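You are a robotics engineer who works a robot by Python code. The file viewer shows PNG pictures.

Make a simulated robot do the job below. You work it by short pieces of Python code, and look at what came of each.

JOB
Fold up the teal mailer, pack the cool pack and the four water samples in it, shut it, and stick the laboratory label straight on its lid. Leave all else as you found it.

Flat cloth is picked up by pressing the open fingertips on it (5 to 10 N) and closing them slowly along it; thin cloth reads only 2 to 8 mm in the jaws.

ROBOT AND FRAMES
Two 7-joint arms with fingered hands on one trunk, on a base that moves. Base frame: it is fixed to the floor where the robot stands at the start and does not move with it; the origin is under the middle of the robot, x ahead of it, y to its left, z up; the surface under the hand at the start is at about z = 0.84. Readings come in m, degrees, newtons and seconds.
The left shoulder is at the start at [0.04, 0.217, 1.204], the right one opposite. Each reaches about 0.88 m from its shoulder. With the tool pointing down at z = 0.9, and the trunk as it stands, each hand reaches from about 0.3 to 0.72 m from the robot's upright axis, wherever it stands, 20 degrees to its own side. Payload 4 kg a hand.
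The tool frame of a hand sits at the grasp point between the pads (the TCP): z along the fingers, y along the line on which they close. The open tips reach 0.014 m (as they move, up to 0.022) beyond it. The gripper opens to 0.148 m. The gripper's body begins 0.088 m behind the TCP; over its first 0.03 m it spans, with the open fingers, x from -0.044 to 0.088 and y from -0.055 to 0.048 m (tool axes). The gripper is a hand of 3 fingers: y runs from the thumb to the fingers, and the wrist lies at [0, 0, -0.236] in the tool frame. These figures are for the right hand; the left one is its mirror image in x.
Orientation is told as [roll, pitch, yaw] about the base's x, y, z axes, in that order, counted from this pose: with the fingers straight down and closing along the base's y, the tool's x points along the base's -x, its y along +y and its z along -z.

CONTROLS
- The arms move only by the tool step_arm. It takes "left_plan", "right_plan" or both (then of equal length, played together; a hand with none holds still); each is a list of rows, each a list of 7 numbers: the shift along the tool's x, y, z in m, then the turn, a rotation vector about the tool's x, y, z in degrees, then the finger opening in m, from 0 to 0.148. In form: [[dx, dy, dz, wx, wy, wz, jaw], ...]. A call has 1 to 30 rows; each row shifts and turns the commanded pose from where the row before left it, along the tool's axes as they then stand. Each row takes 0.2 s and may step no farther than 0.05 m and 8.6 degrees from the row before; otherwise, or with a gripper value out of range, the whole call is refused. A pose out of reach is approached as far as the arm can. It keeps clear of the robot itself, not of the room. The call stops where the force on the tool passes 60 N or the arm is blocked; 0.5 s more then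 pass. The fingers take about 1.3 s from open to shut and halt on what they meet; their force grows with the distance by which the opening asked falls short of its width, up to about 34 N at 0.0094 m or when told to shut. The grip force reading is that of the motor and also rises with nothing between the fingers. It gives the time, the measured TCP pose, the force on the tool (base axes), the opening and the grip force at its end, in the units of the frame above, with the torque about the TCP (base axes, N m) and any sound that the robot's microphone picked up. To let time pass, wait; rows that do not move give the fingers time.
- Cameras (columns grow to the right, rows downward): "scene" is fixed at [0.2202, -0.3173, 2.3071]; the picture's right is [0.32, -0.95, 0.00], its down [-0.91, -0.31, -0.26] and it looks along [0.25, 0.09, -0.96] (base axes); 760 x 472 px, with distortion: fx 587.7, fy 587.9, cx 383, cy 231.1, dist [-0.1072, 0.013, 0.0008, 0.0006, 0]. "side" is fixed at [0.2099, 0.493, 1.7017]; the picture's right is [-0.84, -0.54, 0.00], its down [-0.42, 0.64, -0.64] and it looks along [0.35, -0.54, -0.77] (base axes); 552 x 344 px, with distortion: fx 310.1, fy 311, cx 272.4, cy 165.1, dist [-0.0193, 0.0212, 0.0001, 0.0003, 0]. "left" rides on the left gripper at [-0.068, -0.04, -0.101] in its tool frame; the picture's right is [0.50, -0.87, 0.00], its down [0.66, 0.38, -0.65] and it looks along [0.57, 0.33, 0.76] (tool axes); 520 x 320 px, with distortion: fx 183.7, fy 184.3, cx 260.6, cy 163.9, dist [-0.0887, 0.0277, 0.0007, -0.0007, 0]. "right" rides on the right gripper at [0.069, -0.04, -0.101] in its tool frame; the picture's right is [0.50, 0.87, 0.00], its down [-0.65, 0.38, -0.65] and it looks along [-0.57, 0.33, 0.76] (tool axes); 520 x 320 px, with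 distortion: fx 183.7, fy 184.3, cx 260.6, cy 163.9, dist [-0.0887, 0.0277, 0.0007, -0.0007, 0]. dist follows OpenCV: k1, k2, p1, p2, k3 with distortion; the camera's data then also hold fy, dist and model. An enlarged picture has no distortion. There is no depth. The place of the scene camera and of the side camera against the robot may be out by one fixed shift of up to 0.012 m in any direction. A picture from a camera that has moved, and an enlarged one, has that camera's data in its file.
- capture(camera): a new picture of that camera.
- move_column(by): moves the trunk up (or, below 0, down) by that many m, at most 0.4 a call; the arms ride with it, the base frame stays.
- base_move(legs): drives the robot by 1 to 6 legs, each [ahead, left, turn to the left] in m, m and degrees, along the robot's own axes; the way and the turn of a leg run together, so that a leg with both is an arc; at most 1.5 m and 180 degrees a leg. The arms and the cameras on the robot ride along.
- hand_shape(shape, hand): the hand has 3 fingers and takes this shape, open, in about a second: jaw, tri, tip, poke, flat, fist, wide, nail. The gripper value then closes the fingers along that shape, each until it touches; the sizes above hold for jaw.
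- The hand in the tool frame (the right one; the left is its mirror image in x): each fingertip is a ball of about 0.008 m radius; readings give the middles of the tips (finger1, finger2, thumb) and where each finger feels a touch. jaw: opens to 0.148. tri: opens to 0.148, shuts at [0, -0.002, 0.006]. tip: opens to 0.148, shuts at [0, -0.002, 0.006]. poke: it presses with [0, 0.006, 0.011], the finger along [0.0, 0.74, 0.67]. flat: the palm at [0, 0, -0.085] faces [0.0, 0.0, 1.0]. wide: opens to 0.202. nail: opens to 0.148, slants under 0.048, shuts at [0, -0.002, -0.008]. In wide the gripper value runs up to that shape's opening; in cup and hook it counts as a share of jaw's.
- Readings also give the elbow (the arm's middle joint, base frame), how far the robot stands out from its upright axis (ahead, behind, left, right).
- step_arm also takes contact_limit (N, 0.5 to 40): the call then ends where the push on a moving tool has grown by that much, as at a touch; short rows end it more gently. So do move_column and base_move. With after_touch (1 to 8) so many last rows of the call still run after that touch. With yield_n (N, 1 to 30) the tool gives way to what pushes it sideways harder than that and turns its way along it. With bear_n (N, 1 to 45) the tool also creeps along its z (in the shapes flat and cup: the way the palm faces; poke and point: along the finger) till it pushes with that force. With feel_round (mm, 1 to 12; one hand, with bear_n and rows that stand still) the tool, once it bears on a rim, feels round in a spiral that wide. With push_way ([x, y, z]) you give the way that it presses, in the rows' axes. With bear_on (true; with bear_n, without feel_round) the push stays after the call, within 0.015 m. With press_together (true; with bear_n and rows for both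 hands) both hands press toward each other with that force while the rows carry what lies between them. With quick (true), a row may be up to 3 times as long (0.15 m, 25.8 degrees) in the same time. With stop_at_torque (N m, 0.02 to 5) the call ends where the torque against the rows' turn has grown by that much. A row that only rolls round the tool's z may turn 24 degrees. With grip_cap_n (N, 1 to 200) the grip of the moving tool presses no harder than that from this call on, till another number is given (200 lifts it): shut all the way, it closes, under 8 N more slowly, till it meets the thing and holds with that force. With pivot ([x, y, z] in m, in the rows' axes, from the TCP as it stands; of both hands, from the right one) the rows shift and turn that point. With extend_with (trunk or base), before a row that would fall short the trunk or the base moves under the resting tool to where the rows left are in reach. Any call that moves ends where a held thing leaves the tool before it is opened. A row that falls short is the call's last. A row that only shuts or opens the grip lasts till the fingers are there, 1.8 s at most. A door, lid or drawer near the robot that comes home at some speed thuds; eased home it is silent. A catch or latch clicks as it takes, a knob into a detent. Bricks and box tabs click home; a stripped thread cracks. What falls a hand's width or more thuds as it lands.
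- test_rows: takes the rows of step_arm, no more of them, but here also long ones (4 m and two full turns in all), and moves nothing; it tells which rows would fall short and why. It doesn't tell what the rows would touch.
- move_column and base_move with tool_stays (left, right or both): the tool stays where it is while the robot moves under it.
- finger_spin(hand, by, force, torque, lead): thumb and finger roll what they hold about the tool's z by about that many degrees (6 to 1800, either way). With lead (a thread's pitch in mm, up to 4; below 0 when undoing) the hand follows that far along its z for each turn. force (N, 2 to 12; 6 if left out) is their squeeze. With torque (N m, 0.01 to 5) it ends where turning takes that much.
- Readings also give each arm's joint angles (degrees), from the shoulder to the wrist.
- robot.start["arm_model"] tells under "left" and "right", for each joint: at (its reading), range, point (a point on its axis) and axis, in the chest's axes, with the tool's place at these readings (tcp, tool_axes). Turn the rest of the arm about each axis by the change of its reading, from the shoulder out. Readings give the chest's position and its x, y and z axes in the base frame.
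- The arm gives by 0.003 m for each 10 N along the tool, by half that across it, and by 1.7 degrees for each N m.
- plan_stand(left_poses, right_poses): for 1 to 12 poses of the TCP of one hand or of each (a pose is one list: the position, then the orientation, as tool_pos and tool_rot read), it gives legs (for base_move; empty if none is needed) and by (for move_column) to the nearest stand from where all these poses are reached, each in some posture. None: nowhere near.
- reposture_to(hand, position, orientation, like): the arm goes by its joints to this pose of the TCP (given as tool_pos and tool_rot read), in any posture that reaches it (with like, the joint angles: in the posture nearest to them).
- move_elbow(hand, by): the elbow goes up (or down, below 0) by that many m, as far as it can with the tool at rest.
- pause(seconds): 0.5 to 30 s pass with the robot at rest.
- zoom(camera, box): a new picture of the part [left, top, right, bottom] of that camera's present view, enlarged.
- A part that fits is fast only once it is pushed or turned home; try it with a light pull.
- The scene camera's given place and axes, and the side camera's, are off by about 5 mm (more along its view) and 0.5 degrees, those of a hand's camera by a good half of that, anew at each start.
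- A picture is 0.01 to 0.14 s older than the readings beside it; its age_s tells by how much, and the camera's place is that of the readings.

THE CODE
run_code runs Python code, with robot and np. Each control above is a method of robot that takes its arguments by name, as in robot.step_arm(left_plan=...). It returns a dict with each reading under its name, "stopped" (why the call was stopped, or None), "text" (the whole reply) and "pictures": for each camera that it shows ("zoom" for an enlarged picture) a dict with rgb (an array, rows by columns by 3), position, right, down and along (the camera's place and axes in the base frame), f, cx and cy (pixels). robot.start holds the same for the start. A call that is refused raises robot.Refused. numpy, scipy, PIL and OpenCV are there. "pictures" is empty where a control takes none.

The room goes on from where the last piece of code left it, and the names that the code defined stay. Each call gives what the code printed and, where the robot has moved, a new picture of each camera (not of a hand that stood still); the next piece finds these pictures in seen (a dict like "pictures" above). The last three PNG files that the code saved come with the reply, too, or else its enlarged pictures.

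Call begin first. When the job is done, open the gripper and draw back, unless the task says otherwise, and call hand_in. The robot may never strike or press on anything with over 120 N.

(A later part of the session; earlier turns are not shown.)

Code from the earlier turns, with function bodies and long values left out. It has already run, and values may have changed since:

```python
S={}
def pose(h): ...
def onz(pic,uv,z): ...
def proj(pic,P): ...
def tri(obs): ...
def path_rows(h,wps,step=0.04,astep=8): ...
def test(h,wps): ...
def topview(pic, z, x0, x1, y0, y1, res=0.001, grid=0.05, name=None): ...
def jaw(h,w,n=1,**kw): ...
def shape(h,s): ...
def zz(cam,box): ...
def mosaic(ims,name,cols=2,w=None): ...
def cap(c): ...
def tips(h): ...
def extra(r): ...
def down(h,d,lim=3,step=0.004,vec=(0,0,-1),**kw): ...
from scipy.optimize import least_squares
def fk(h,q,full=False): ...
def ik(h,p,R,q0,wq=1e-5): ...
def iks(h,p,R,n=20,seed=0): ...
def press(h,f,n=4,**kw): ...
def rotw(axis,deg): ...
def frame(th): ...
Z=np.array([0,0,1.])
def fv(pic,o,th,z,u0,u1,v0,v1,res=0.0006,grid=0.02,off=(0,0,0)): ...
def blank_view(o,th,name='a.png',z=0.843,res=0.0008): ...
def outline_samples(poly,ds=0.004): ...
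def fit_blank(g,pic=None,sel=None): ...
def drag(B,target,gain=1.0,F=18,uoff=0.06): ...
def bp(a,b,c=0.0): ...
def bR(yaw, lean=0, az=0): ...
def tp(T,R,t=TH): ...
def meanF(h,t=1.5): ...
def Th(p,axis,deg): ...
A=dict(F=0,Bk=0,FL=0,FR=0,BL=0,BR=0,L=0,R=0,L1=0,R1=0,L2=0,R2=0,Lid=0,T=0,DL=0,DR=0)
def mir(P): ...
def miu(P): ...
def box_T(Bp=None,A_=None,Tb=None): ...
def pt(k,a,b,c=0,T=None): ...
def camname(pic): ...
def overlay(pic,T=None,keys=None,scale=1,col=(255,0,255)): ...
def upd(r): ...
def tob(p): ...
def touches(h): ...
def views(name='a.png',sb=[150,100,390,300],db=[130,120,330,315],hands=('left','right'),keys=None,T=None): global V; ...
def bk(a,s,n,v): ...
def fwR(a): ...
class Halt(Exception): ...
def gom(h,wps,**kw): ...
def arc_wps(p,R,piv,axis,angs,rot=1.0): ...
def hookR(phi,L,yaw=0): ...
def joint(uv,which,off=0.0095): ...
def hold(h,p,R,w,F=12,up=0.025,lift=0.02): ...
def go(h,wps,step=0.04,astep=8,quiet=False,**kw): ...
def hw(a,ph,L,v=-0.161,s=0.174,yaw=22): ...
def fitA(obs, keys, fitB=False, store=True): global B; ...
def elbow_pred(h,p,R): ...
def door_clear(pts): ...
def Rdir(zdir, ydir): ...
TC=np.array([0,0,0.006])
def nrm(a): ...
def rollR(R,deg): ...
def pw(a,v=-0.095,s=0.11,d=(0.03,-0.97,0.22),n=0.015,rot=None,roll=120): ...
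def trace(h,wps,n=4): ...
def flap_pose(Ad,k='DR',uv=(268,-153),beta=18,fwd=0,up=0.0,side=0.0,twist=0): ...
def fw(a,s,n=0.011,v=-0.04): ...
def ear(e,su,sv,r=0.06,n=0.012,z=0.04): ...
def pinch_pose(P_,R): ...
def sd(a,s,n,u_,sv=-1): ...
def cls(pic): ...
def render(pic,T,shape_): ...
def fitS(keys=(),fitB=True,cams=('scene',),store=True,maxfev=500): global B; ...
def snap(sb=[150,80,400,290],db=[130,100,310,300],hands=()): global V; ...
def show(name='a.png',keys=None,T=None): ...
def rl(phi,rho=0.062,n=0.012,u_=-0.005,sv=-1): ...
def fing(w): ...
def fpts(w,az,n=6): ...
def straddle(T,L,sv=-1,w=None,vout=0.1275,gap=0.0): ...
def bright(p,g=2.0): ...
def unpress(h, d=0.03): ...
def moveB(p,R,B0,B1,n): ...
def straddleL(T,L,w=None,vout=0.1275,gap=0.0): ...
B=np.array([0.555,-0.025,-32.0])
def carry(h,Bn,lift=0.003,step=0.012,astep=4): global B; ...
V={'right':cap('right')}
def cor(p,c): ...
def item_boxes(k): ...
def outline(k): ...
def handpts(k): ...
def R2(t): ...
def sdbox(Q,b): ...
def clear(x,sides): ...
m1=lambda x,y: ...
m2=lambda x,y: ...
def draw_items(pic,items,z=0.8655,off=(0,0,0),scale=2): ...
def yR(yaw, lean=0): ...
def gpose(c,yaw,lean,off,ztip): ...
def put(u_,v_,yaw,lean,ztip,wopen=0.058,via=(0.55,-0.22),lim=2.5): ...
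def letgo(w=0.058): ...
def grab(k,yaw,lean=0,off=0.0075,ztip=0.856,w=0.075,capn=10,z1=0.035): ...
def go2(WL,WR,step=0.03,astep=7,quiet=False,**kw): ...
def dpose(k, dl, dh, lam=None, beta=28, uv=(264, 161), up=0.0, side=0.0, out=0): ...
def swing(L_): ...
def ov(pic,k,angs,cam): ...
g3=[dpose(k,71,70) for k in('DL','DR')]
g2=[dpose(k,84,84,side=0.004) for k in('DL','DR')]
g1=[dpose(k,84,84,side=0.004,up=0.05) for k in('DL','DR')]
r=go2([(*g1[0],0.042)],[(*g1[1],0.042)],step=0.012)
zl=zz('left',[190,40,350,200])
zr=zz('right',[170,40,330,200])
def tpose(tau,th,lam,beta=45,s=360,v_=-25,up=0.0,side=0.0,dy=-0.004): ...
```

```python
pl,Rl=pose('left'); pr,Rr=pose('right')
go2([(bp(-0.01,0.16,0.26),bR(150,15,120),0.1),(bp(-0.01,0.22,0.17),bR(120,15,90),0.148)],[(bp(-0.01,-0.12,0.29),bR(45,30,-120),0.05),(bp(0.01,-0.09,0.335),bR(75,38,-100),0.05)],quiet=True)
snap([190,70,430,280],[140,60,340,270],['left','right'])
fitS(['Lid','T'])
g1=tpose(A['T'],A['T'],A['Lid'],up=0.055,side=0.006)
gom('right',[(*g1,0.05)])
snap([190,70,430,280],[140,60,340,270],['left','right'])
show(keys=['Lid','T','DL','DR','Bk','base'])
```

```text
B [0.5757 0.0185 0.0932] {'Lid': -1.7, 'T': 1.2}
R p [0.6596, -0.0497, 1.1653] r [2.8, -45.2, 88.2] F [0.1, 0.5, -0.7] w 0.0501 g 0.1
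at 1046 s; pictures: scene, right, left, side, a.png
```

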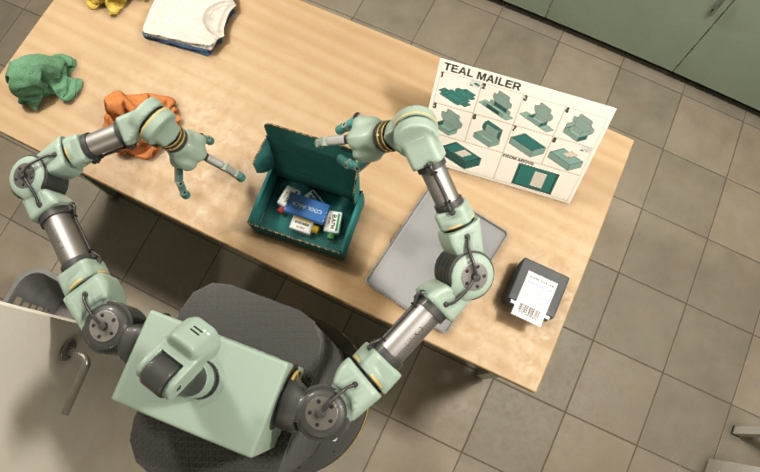

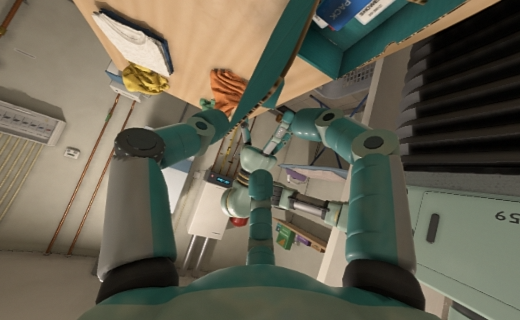

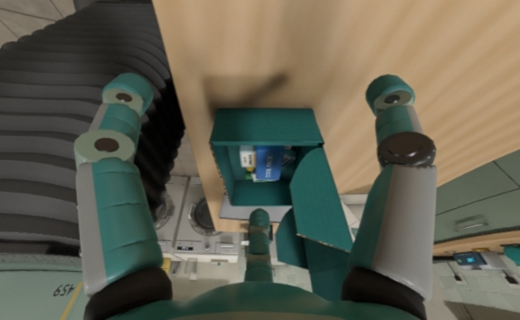

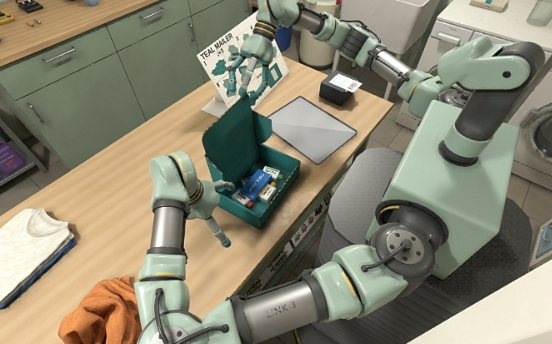

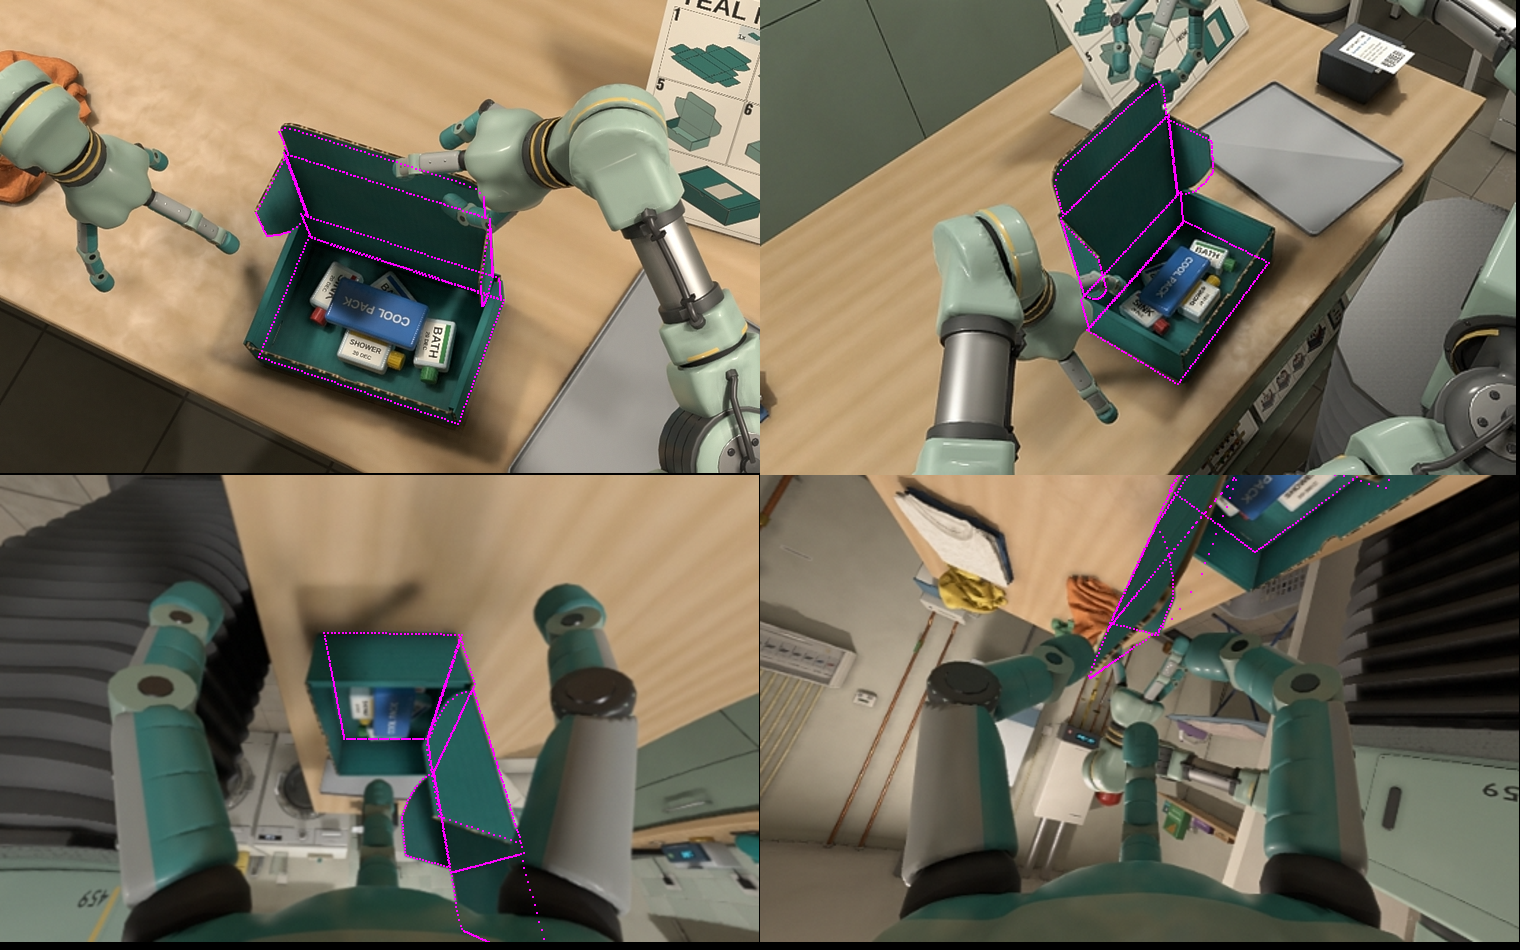

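```python
l0=A['Lid']-0.5
g2=tpose(1,1,l0,side=0.006); g3=tpose(1,1,l0)
gom('right',[(*g2,0.05)],step=0.01,contact_limit=3)
r=go('right',[(*g3,0.0,8),(*g3,0.0,4)],grip_cap_n=26); print(touches('right'))
for lam,tau,th in [(10,1,-1),(20,3,-4),(28,4,-6),(36,5,-8)]:
    r=go('right',[tpose(tau,th,lam)],step=0.012,astep=4)
    if r['stopped']: break
A.update(Lid=lam,T=tau)
snap([210,110,410,290],[170,100,320,250],['left'])
V['left']=zz('left',[180,80,380,240])
mosaic([bright(V['scene'],1.6),bright(V['side'],1.6).resize((756,471)),bright(V['left'],1.6).resize((760,468)),overlay(V['scene'],keys=['Lid','T','DL','DR','base'])],'a.png')
```

```text
R p [0.6622, -0.0119, 1.1254] r [3.5, -44.9, 87.7] F [0.0, -0.6, 0.5] w 0.0501 g 0.1
R p [0.6652, -0.0107, 1.128] r [3.5, -44.9, 87.7] F [-0.5, -0.3, 0.7] w 0.0167 g 25.4
[None, None, [94.1, -27.3, 283.6]]
R p [0.6204, -0.0121, 1.1256] r [-10.0, -44.6, 96.9] F [1.7, 0.0, 0.5] w 0.0165 g 25.8
R p [0.5835, -0.0115, 1.1169] r [-20.6, -43.2, 104.4] F [0.5, -3.0, 4.4] w 0.0167 g 25.6
R p [0.5566, -0.0116, 1.1036] r [-28.4, -41.7, 109.9] F [-1.0, -5.6, 10.5] w 0.017 g 26.0
R p [0.5312, -0.011, 1.085] r [-35.2, -38.8, 114.0] F [2.5, -1.1, 7.9] w 0.0166 g 25.7
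at 1058 s; pictures: scene, right, side, a.png
```

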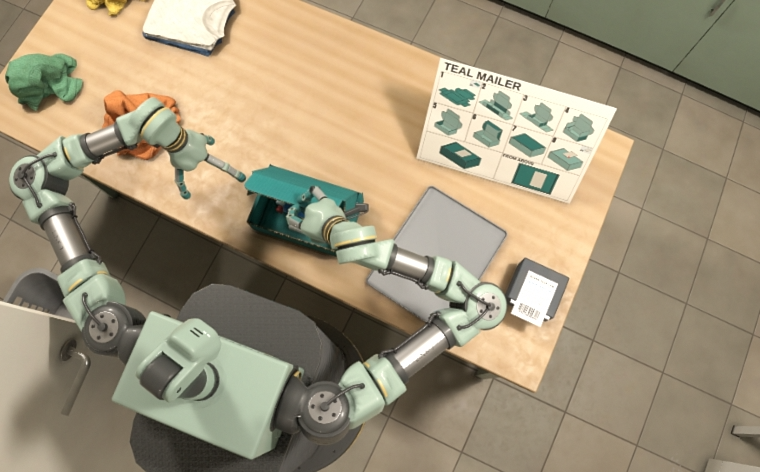

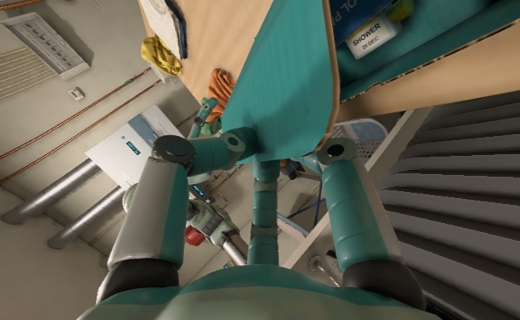

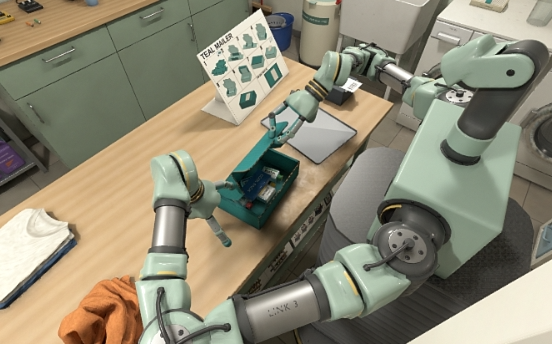

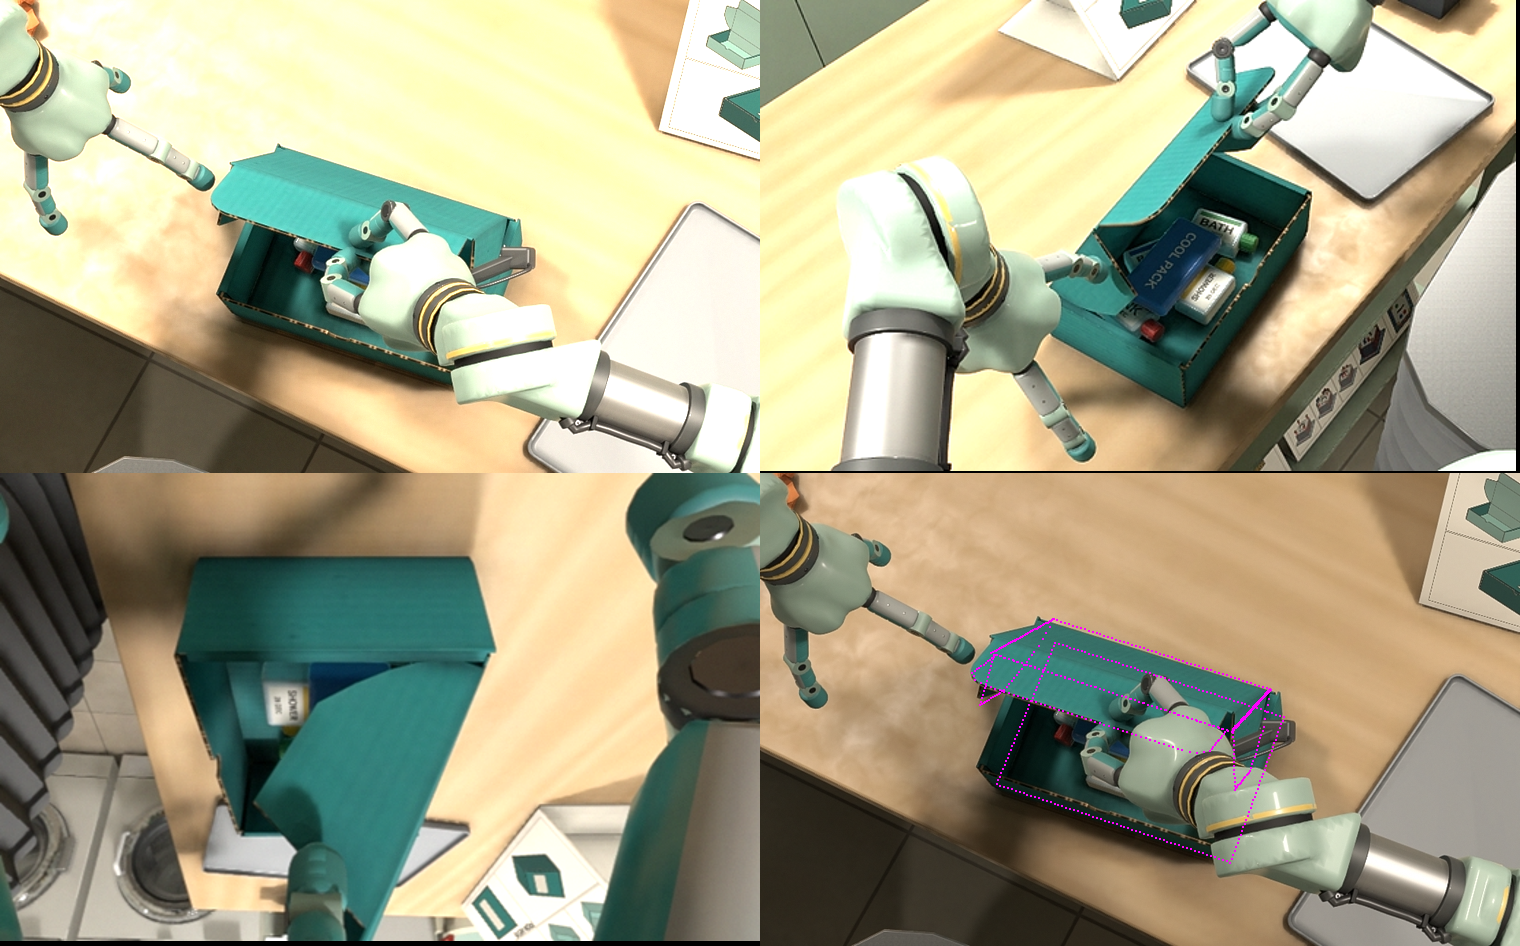

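```python
za=zz('left',[255,125,335,175]); zb=zz('side',[205,175,255,215]); zc=zz('scene',[330,180,385,230]); zd=zz('side',[250,130,300,175])
mosaic([bright(za,1.8).resize((760,470)),bright(zb,1.8).resize((760,470)),bright(zc,1.8),bright(zd,1.8).resize((760,470))],'a.png')
snap([190,90,430,300],[140,80,320,270],['left'])
A.update(Lid=28,T=30); fitS(['Lid','T','DL','DR'],fitB=False); show('b.png',keys=['Lid','T','DL','DR','base'])
```

```text
B [0.5757 0.0185 0.0932] {'Lid': 31.2, 'T': 22.0, 'DL': 81.1, 'DR': 80.1}
at 1058 s; pictures: a.png, b.png
```

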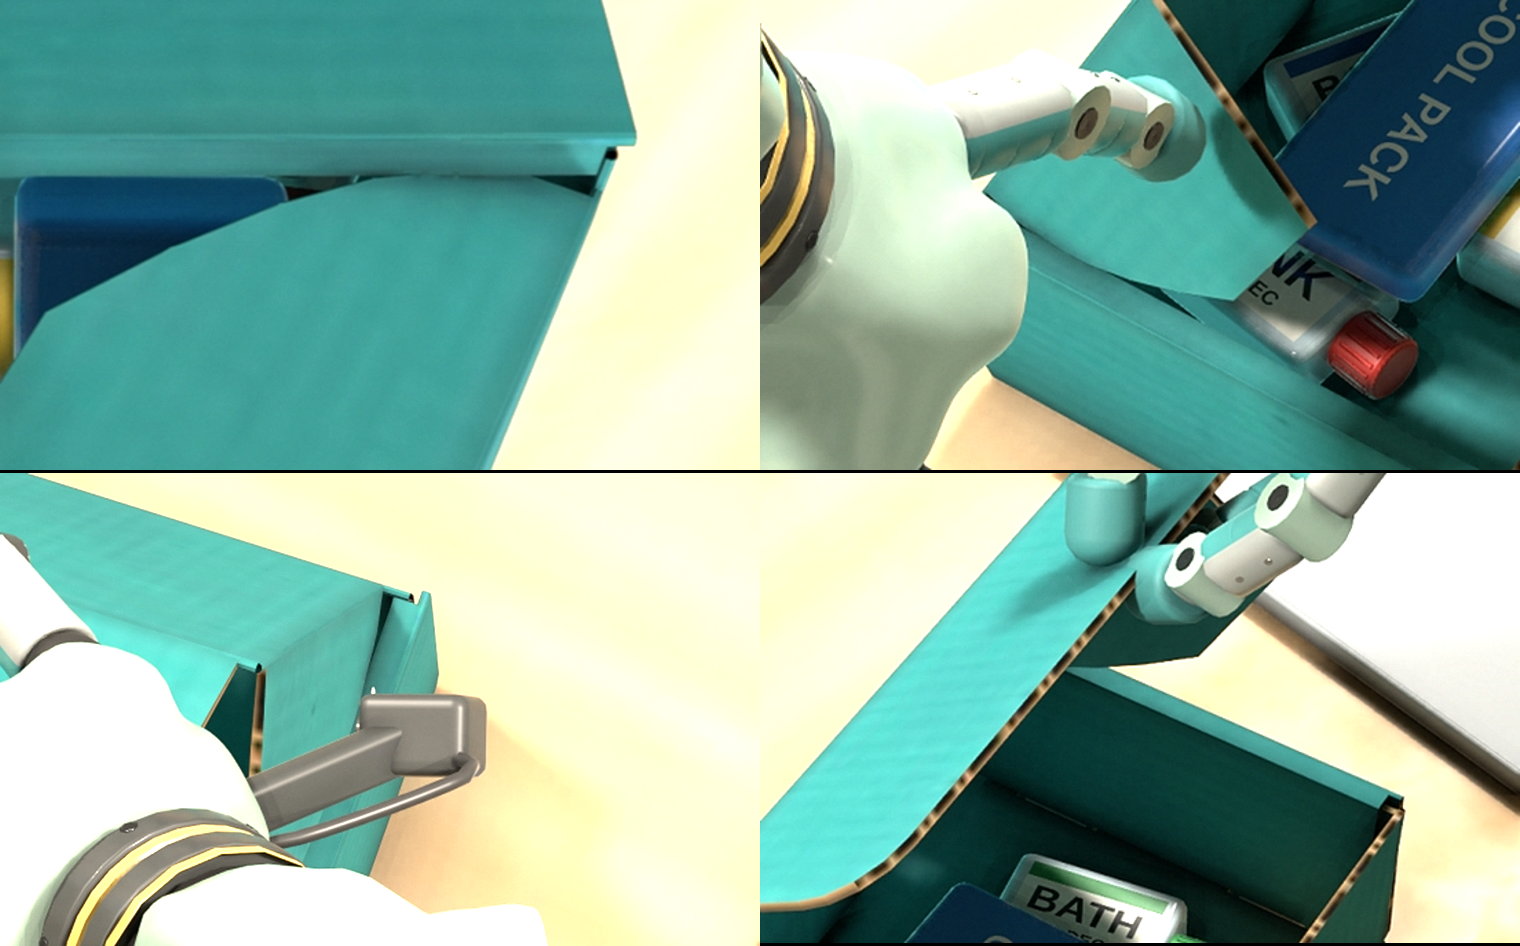

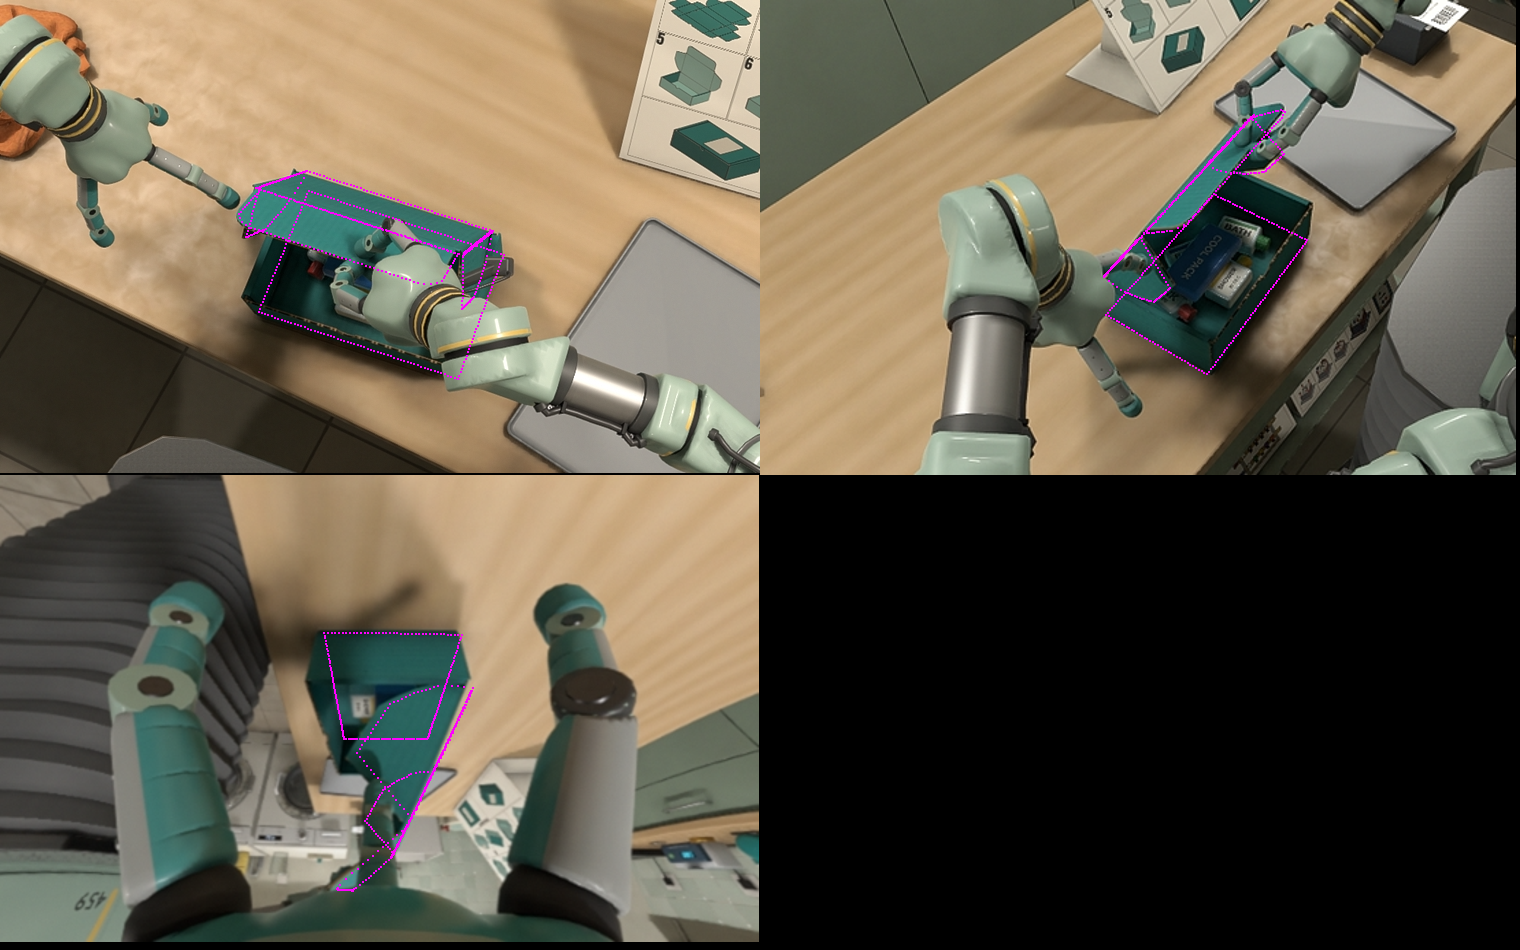

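```python
print(tob(pose('right')[0]),tob(tpose(22,-3,31.2)[0]))
ims=[]
for lam,tau,th in [(35,22,-5),(39,22,-8)]:
    r=go('right',[tpose(tau,th,lam,beta=50)],step=0.005,astep=3,contact_limit=8)
    ims+=[bright(zz('left',[235,125,335,187]),1.8).resize((760,470)),bright(zz('scene',[325,180,385,235]),1.8)]
    if r['stopped']: break
mosaic(ims,'a.png')
```

```text
[-44.5 -29.4 242. ] [-42.2 -29.2 241.3]
R p [0.5192, -0.0101, 1.0746] r [-39.7, -42.5, 119.4] F [-0.3, -0.2, 4.1] w 0.0162 g 26.3
R p [0.5116, -0.0107, 1.0668] r [-41.1, -42.1, 120.6] F [-3.2, 0.4, 7.0] w 0.0162 g 25.8
at 1061 s; pictures: scene, right, side, a.png
```

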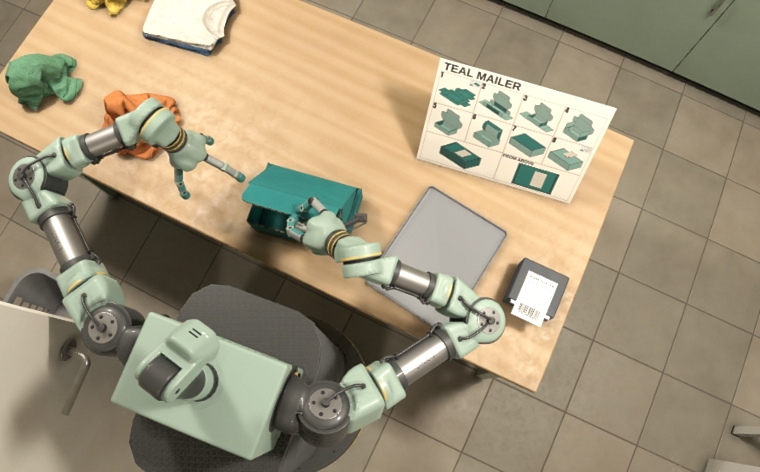

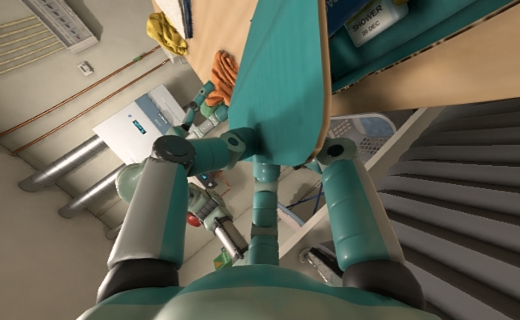

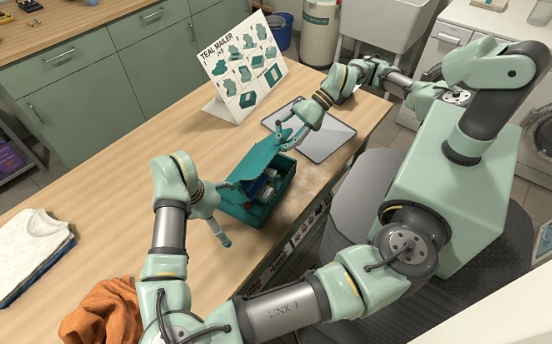

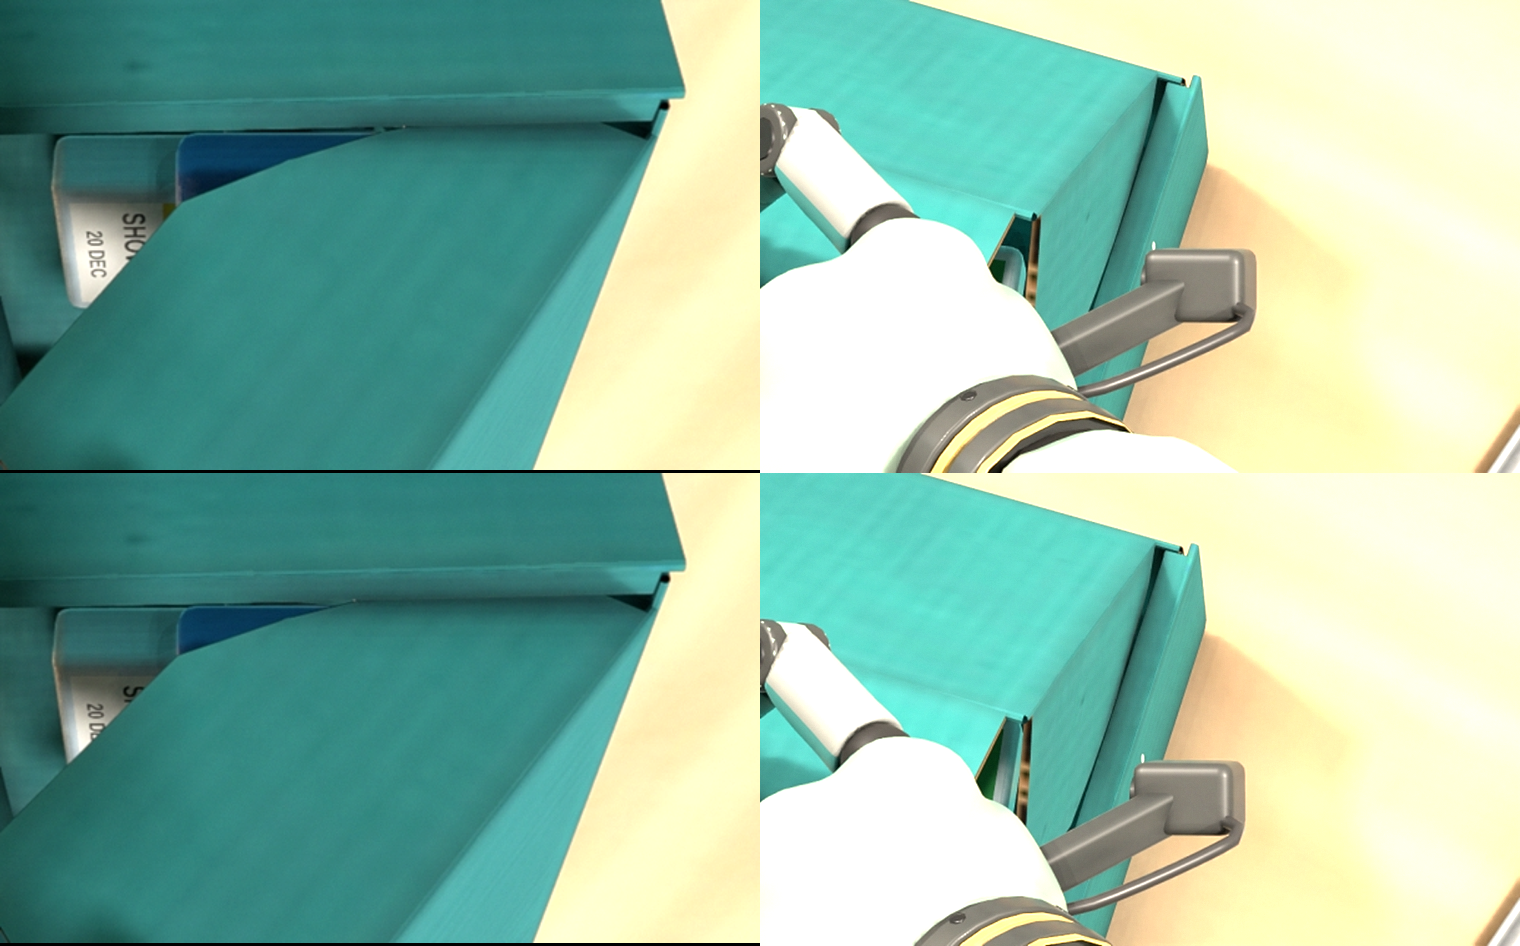

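```python
for lam,tau,th,be in [(32,24,5,50),(23,30,20,48),(12,40,36,46),(3,55,52,45),(-3,70,66,45),(-4,85,78,45)]:
    r=go('right',[tpose(tau,th,lam,beta=be)],step=0.01,astep=4)
    if r['stopped']: break
A.update(Lid=lam,T=tau,DL=79,DR=79)
gom('left',[(bp(0.0,0.23,0.20),bR(120,38,90))])
snap([190,90,430,300],[140,80,320,270],['left','right'])
fitS(['Lid','T']); show('b.png',keys=['Lid','T','DL','DR','base'])
```

```text
R p [0.5311, -0.01, 1.0779] r [-47.8, -38.7, 124.7] F [-2.4, 0.7, 2.7] w 0.0158 g 25.7
R p [0.5532, -0.01, 1.0919] r [-52.5, -33.6, 126.2] F [-1.7, 1.3, 2.7] w 0.0154 g 26.1
R p [0.5842, -0.0123, 1.0995] r [-56.7, -29.9, 127.2] F [-2.0, 0.4, 2.4] w 0.0156 g 26.3
R p [0.6015, -0.009, 1.1005] r [-62.5, -24.7, 129.1] F [-3.6, 0.2, 5.8] w 0.0155 g 25.9
R p [0.6159, -0.0118, 1.0901] r [-68.9, -19.9, 131.2] F [-1.7, -1.2, 4.3] w 0.0155 g 25.8
R p [0.6147, -0.012, 1.0757] r [-77.3, -11.9, 133.8] F [-2.8, -1.6, 6.4] w 0.015 g 26.1
L p [0.5755, 0.2482, 1.0422] r [21.3, 32.3, 126.2] F [0.6, 0.7, 0.1] w 0.1471 g 0.1
B [0.64   0.0227 1.6387] {'Lid': 21.1, 'T': 75.3}
at 1068 s; pictures: scene, right, left, side, b.png
```

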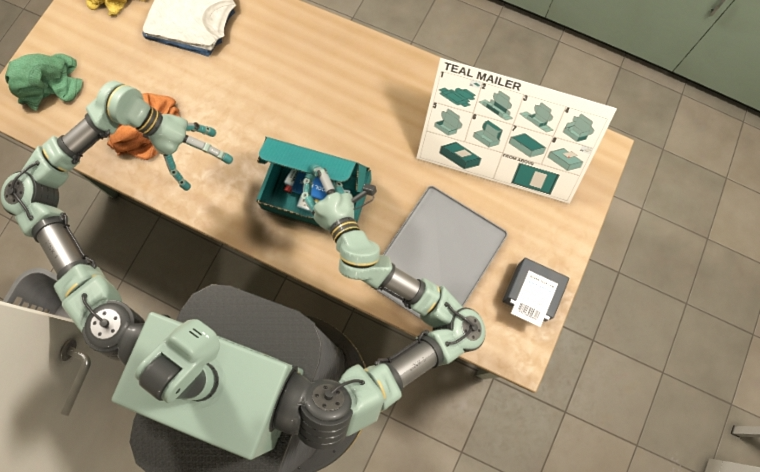

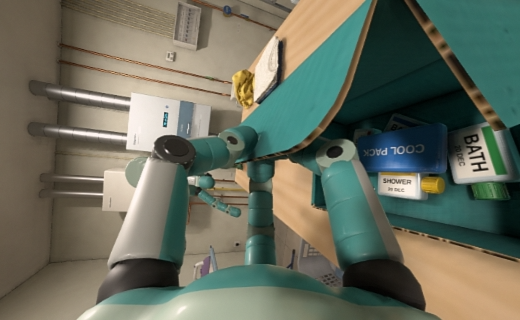

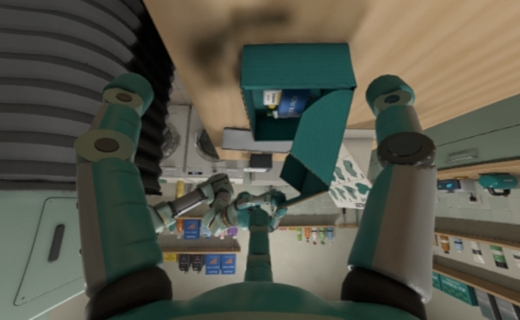

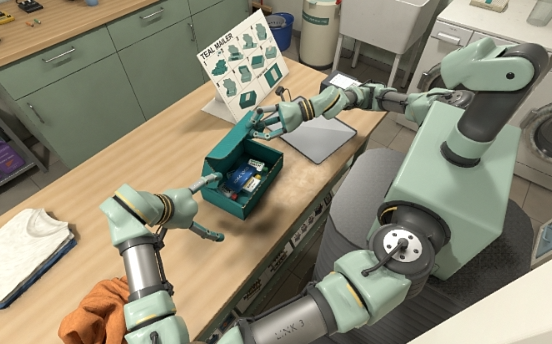

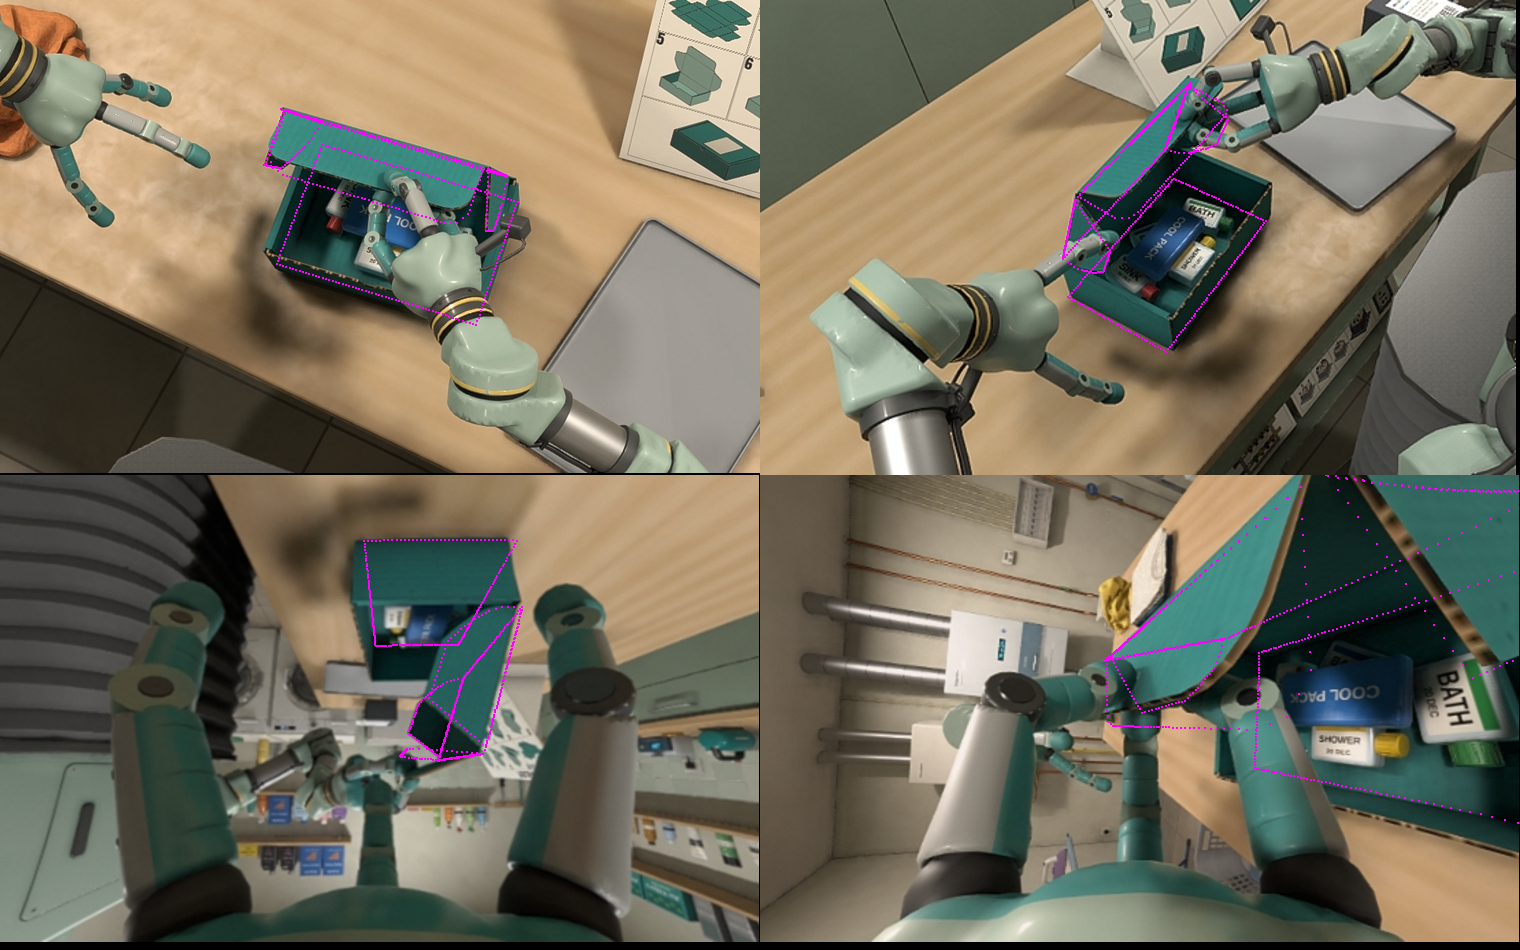

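```python
def solve_lt(s=360):
    pa,Ra=pose('right'); P_=pa+Ra@np.array([0,-0.004,0.006]); q=tob(P_)
    f=lambda x:(tob(pt('T',s,q[1],-1.5,box_T(None,{'Lid':x[0],'T':x[1]})))-q)[[0,2]]
    return least_squares(lambda x:np.array(f(x)),[20,60],diff_step=0.02).x,q
print(solve_lt())
A['T']=58; fitS(['Lid'],fitB=True); x,q=solve_lt(); print(x,q)
A.update(Lid=x[0],T=x[1]); show('b.png',keys=['Lid','T','DL','DR','base','F'])
RH=bR(90,38,130)
W=[(bp(-0.10,0.20,0.18),bR(110,38,105),0.02),tp(bp(-0.06,0.05,0.115),RH,TC)+(0.0,),tp(bp(-0.042,0.015,0.095),RH,TC),tp(bp(-0.042,0.015,0.058),RH,TC)]
test('left',W)
for w in W: print(round(door_clear(elbow_pred('left',w[0],w[1])[0]),3))
Q=np.vstack([fpts(0,az,4) for az in(30,150,270)]); print(tob(W[-1][0]+Q@RH.T).round())
```

```text
(array([21.10229763, 51.54206183]), array([-20.6, -30.1, 235.1]))
B [0.6388 0.022  1.9611] {'Lid': 20.7}
[20.60359424 52.58005821] [-19.5 -29.3 235.1]
every row is in reach
left fingertips at the last pose, as now bent (base frame): [[0.564, 0.093, 0.851], [0.554, -0.032, 0.918], [0.671, 0.047, 0.933]]
0.079
0.137
0.147
0.146
[[ -46.    8.   60.]
 [ -51.    6.   64.]
 [ -55.    3.   67.]
 [ -59.    0.   71.]
 [ -59.    0.   71.]
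 [ -66.    1.   80.]
 [ -73.    2.   89.]
 [ -80.    3.   98.]
 [ -80.    3.   98.]
 [ -87.   12.  114.]
 [ -94.   22.  129.]
 [-102.   31.  144.]
 [ -45.   21.   53.]
 [ -48.   26.   53.]
 [ -52.   32.   52.]
 [ -55.   37.   52.]
 [ -55.   37.   52.]
 [ -61.   45.   57.]
 [ -67.   54.   62.]
 [ -72.   62.   67.]
 [ -72.   62.   67.]
 [ -80.   71.   82.]
 [ -88.   80.   98.]
 [ -95.   88.  113.]
 [ -35.   16.   61.]
 [ -31.   18.   66.]
 [ -28.   20.   71.]
 [ -24.   22.   76.]
 [ -24.   22.   76.]
 [ -24.   28.   86.]
 [ -23.   33.   96.]
 [ -23.   38.  106.]
 [ -23.   38.  106.]
 [ -31.   48.  121.]
 [ -39.   57.  136.]
 [ -46.   66.  151.]]
at 1068 s; pictures: scene, side, b.png
```

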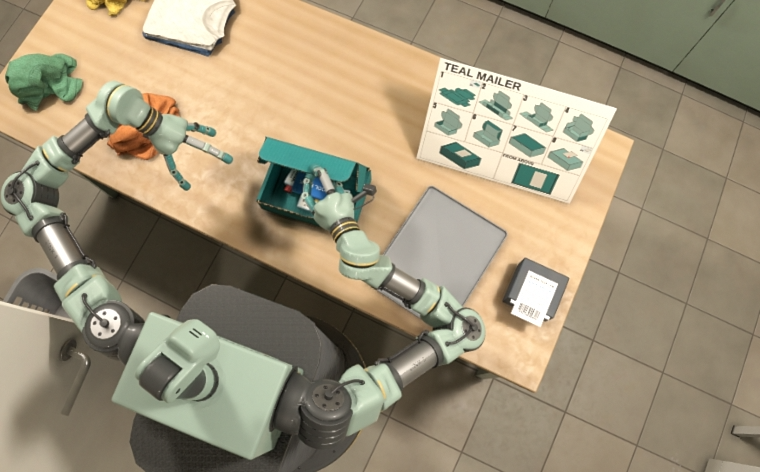

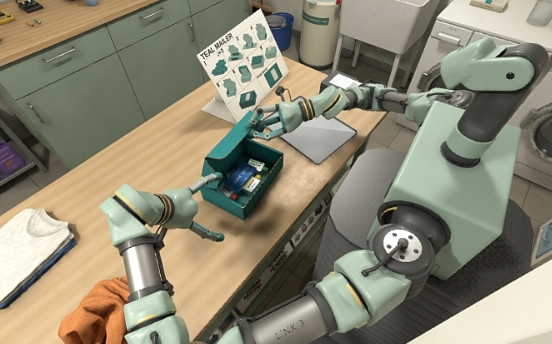

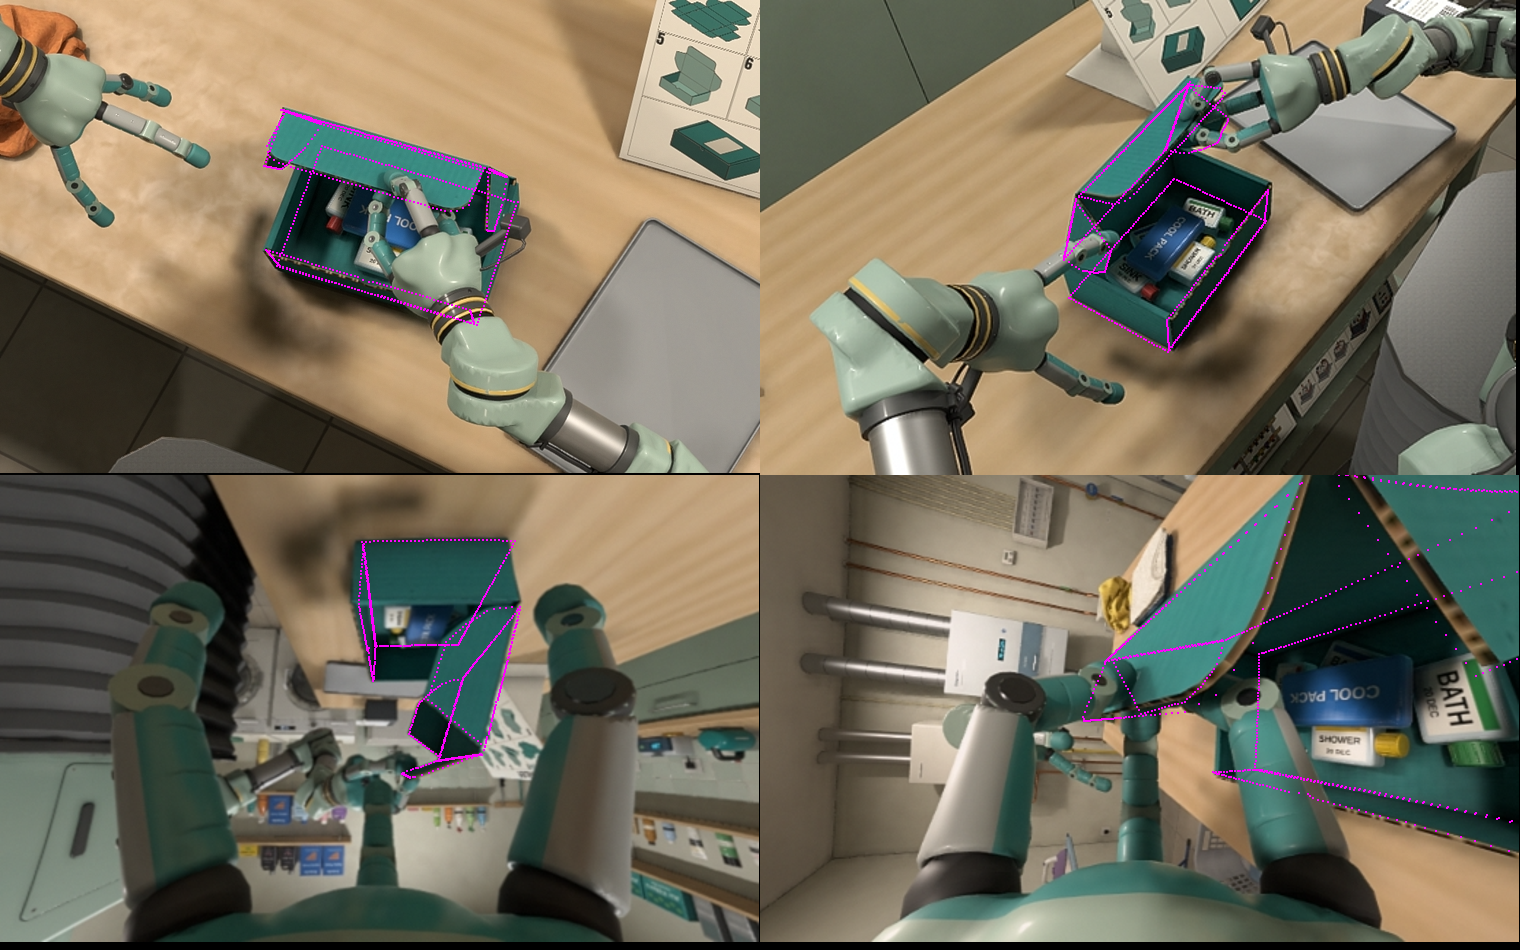

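```python
def fpose(v_=-22,z_=59,beta=45,fwd=7,up=0.0,side=0.0):
    T=box_T(); es,ev,en=T['F'][:3,:3].T
    z=np.cos(np.radians(beta))*es-np.sin(np.radians(beta))*ev; y=-en
    R_=rotw(ev,-fwd)@np.stack([np.cross(y,z),y,z],1)
    P_=pt('F',-79.5-z_,v_,-1.5,T)
    return (P_+Z*up+y*side-R_@np.array([0,-0.003,0.006]),R_)
g1=fpose(up=0.05,side=0.007); g2=fpose(side=0.007); g3=fpose()
print(tob(g3[0]),tob(g3[0]-g3[1][:,2]*0.236))
W=[(bp(-0.11,0.15,0.15),bR(105,35,100),0.05),(g1[0]+frame(B[2])[1]*0.07,g1[1],0.05),(*g1,0.05)]
print(round(door_clear(fk('left',np.array(S['left_joint angles']),True)[2]),3))
for w in W+[g3]: print(round(door_clear(elbow_pred('left',w[0],w[1])[0]),3))
r=test('left',W+[g3])
```

```text
[-86.8 -17.8  61.6] [-115.8  149.1  225.9]
0.099
0.099
0.121
0.143
0.141
every row is in reach
left fingertips at the last pose, as now bent (base frame): [[0.52, 0.046, 0.843], [0.506, -0.054, 0.943], [0.634, 0.0, 0.914]]
at 1068 s; pictures: scene, side
```

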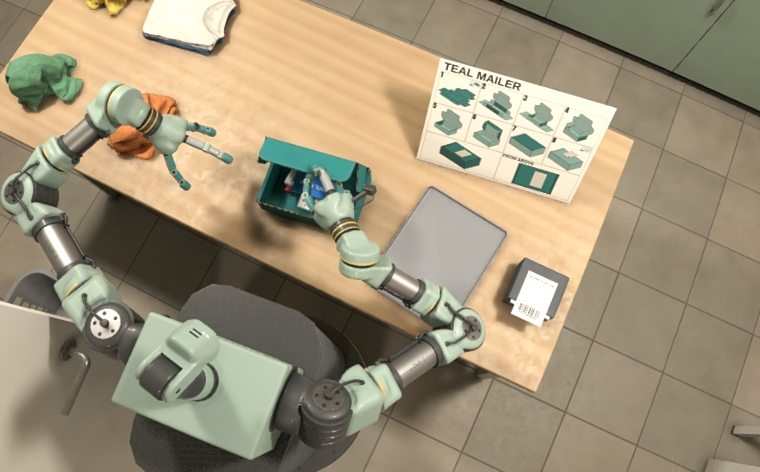

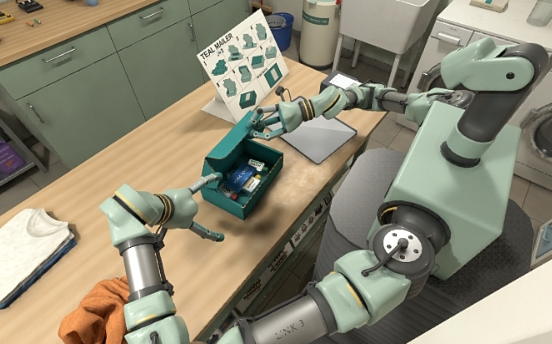

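```python
kw=dict(v_=-13,z_=57,beta=35,fwd=8)
g1=fpose(up=0.045,side=0.007,**kw); g2=fpose(side=0.007,**kw); g3=fpose(**kw)
print('cam',tob(g3[0]+g3[1]@np.array([-0.068,-0.04,-0.101])))
uu,vv_=frame(B[2])
gom('left',[(bp(-0.125,0.16,0.16),bR(100,33,100),0.045),(g1[0]+vv_*0.06-uu*0.015,g1[1],0.045)],step=0.03)
gom('left',[(g1[0]+vv_*0.02,g1[1],0.045),(*g2,0.045)],step=0.012,contact_limit=3); print(touches('left'))
r=go('left',[(*g3,0.0,8),(*g3,0.0,4)],grip_cap_n=24); print(touches('left'))
snap([190,90,430,300],[140,80,320,270],['left','right'])
show('b.png',keys=['Lid','T','DL','DR','base','F'])
```

```text
cam [-55.9 104.1 110.7]
L p [0.5266, 0.0687, 0.9471] r [-13.1, 34.4, 84.4] F [-0.4, -0.7, 0.3] w 0.0418 g 0.1
L p [0.5478, 0.0085, 0.9031] r [-13.6, 34.2, 84.5] F [0.6, -0.2, -0.1] w 0.0444 g 0.0
[]
L p [0.5517, 0.009, 0.9032] r [-13.4, 34.2, 84.3] F [-1.2, 0.5, -0.1] w 0.0164 g 23.6
[None, None, [-81.1, -11.3, 58.5]]
at 1079 s; pictures: scene, left, side, b.png
```

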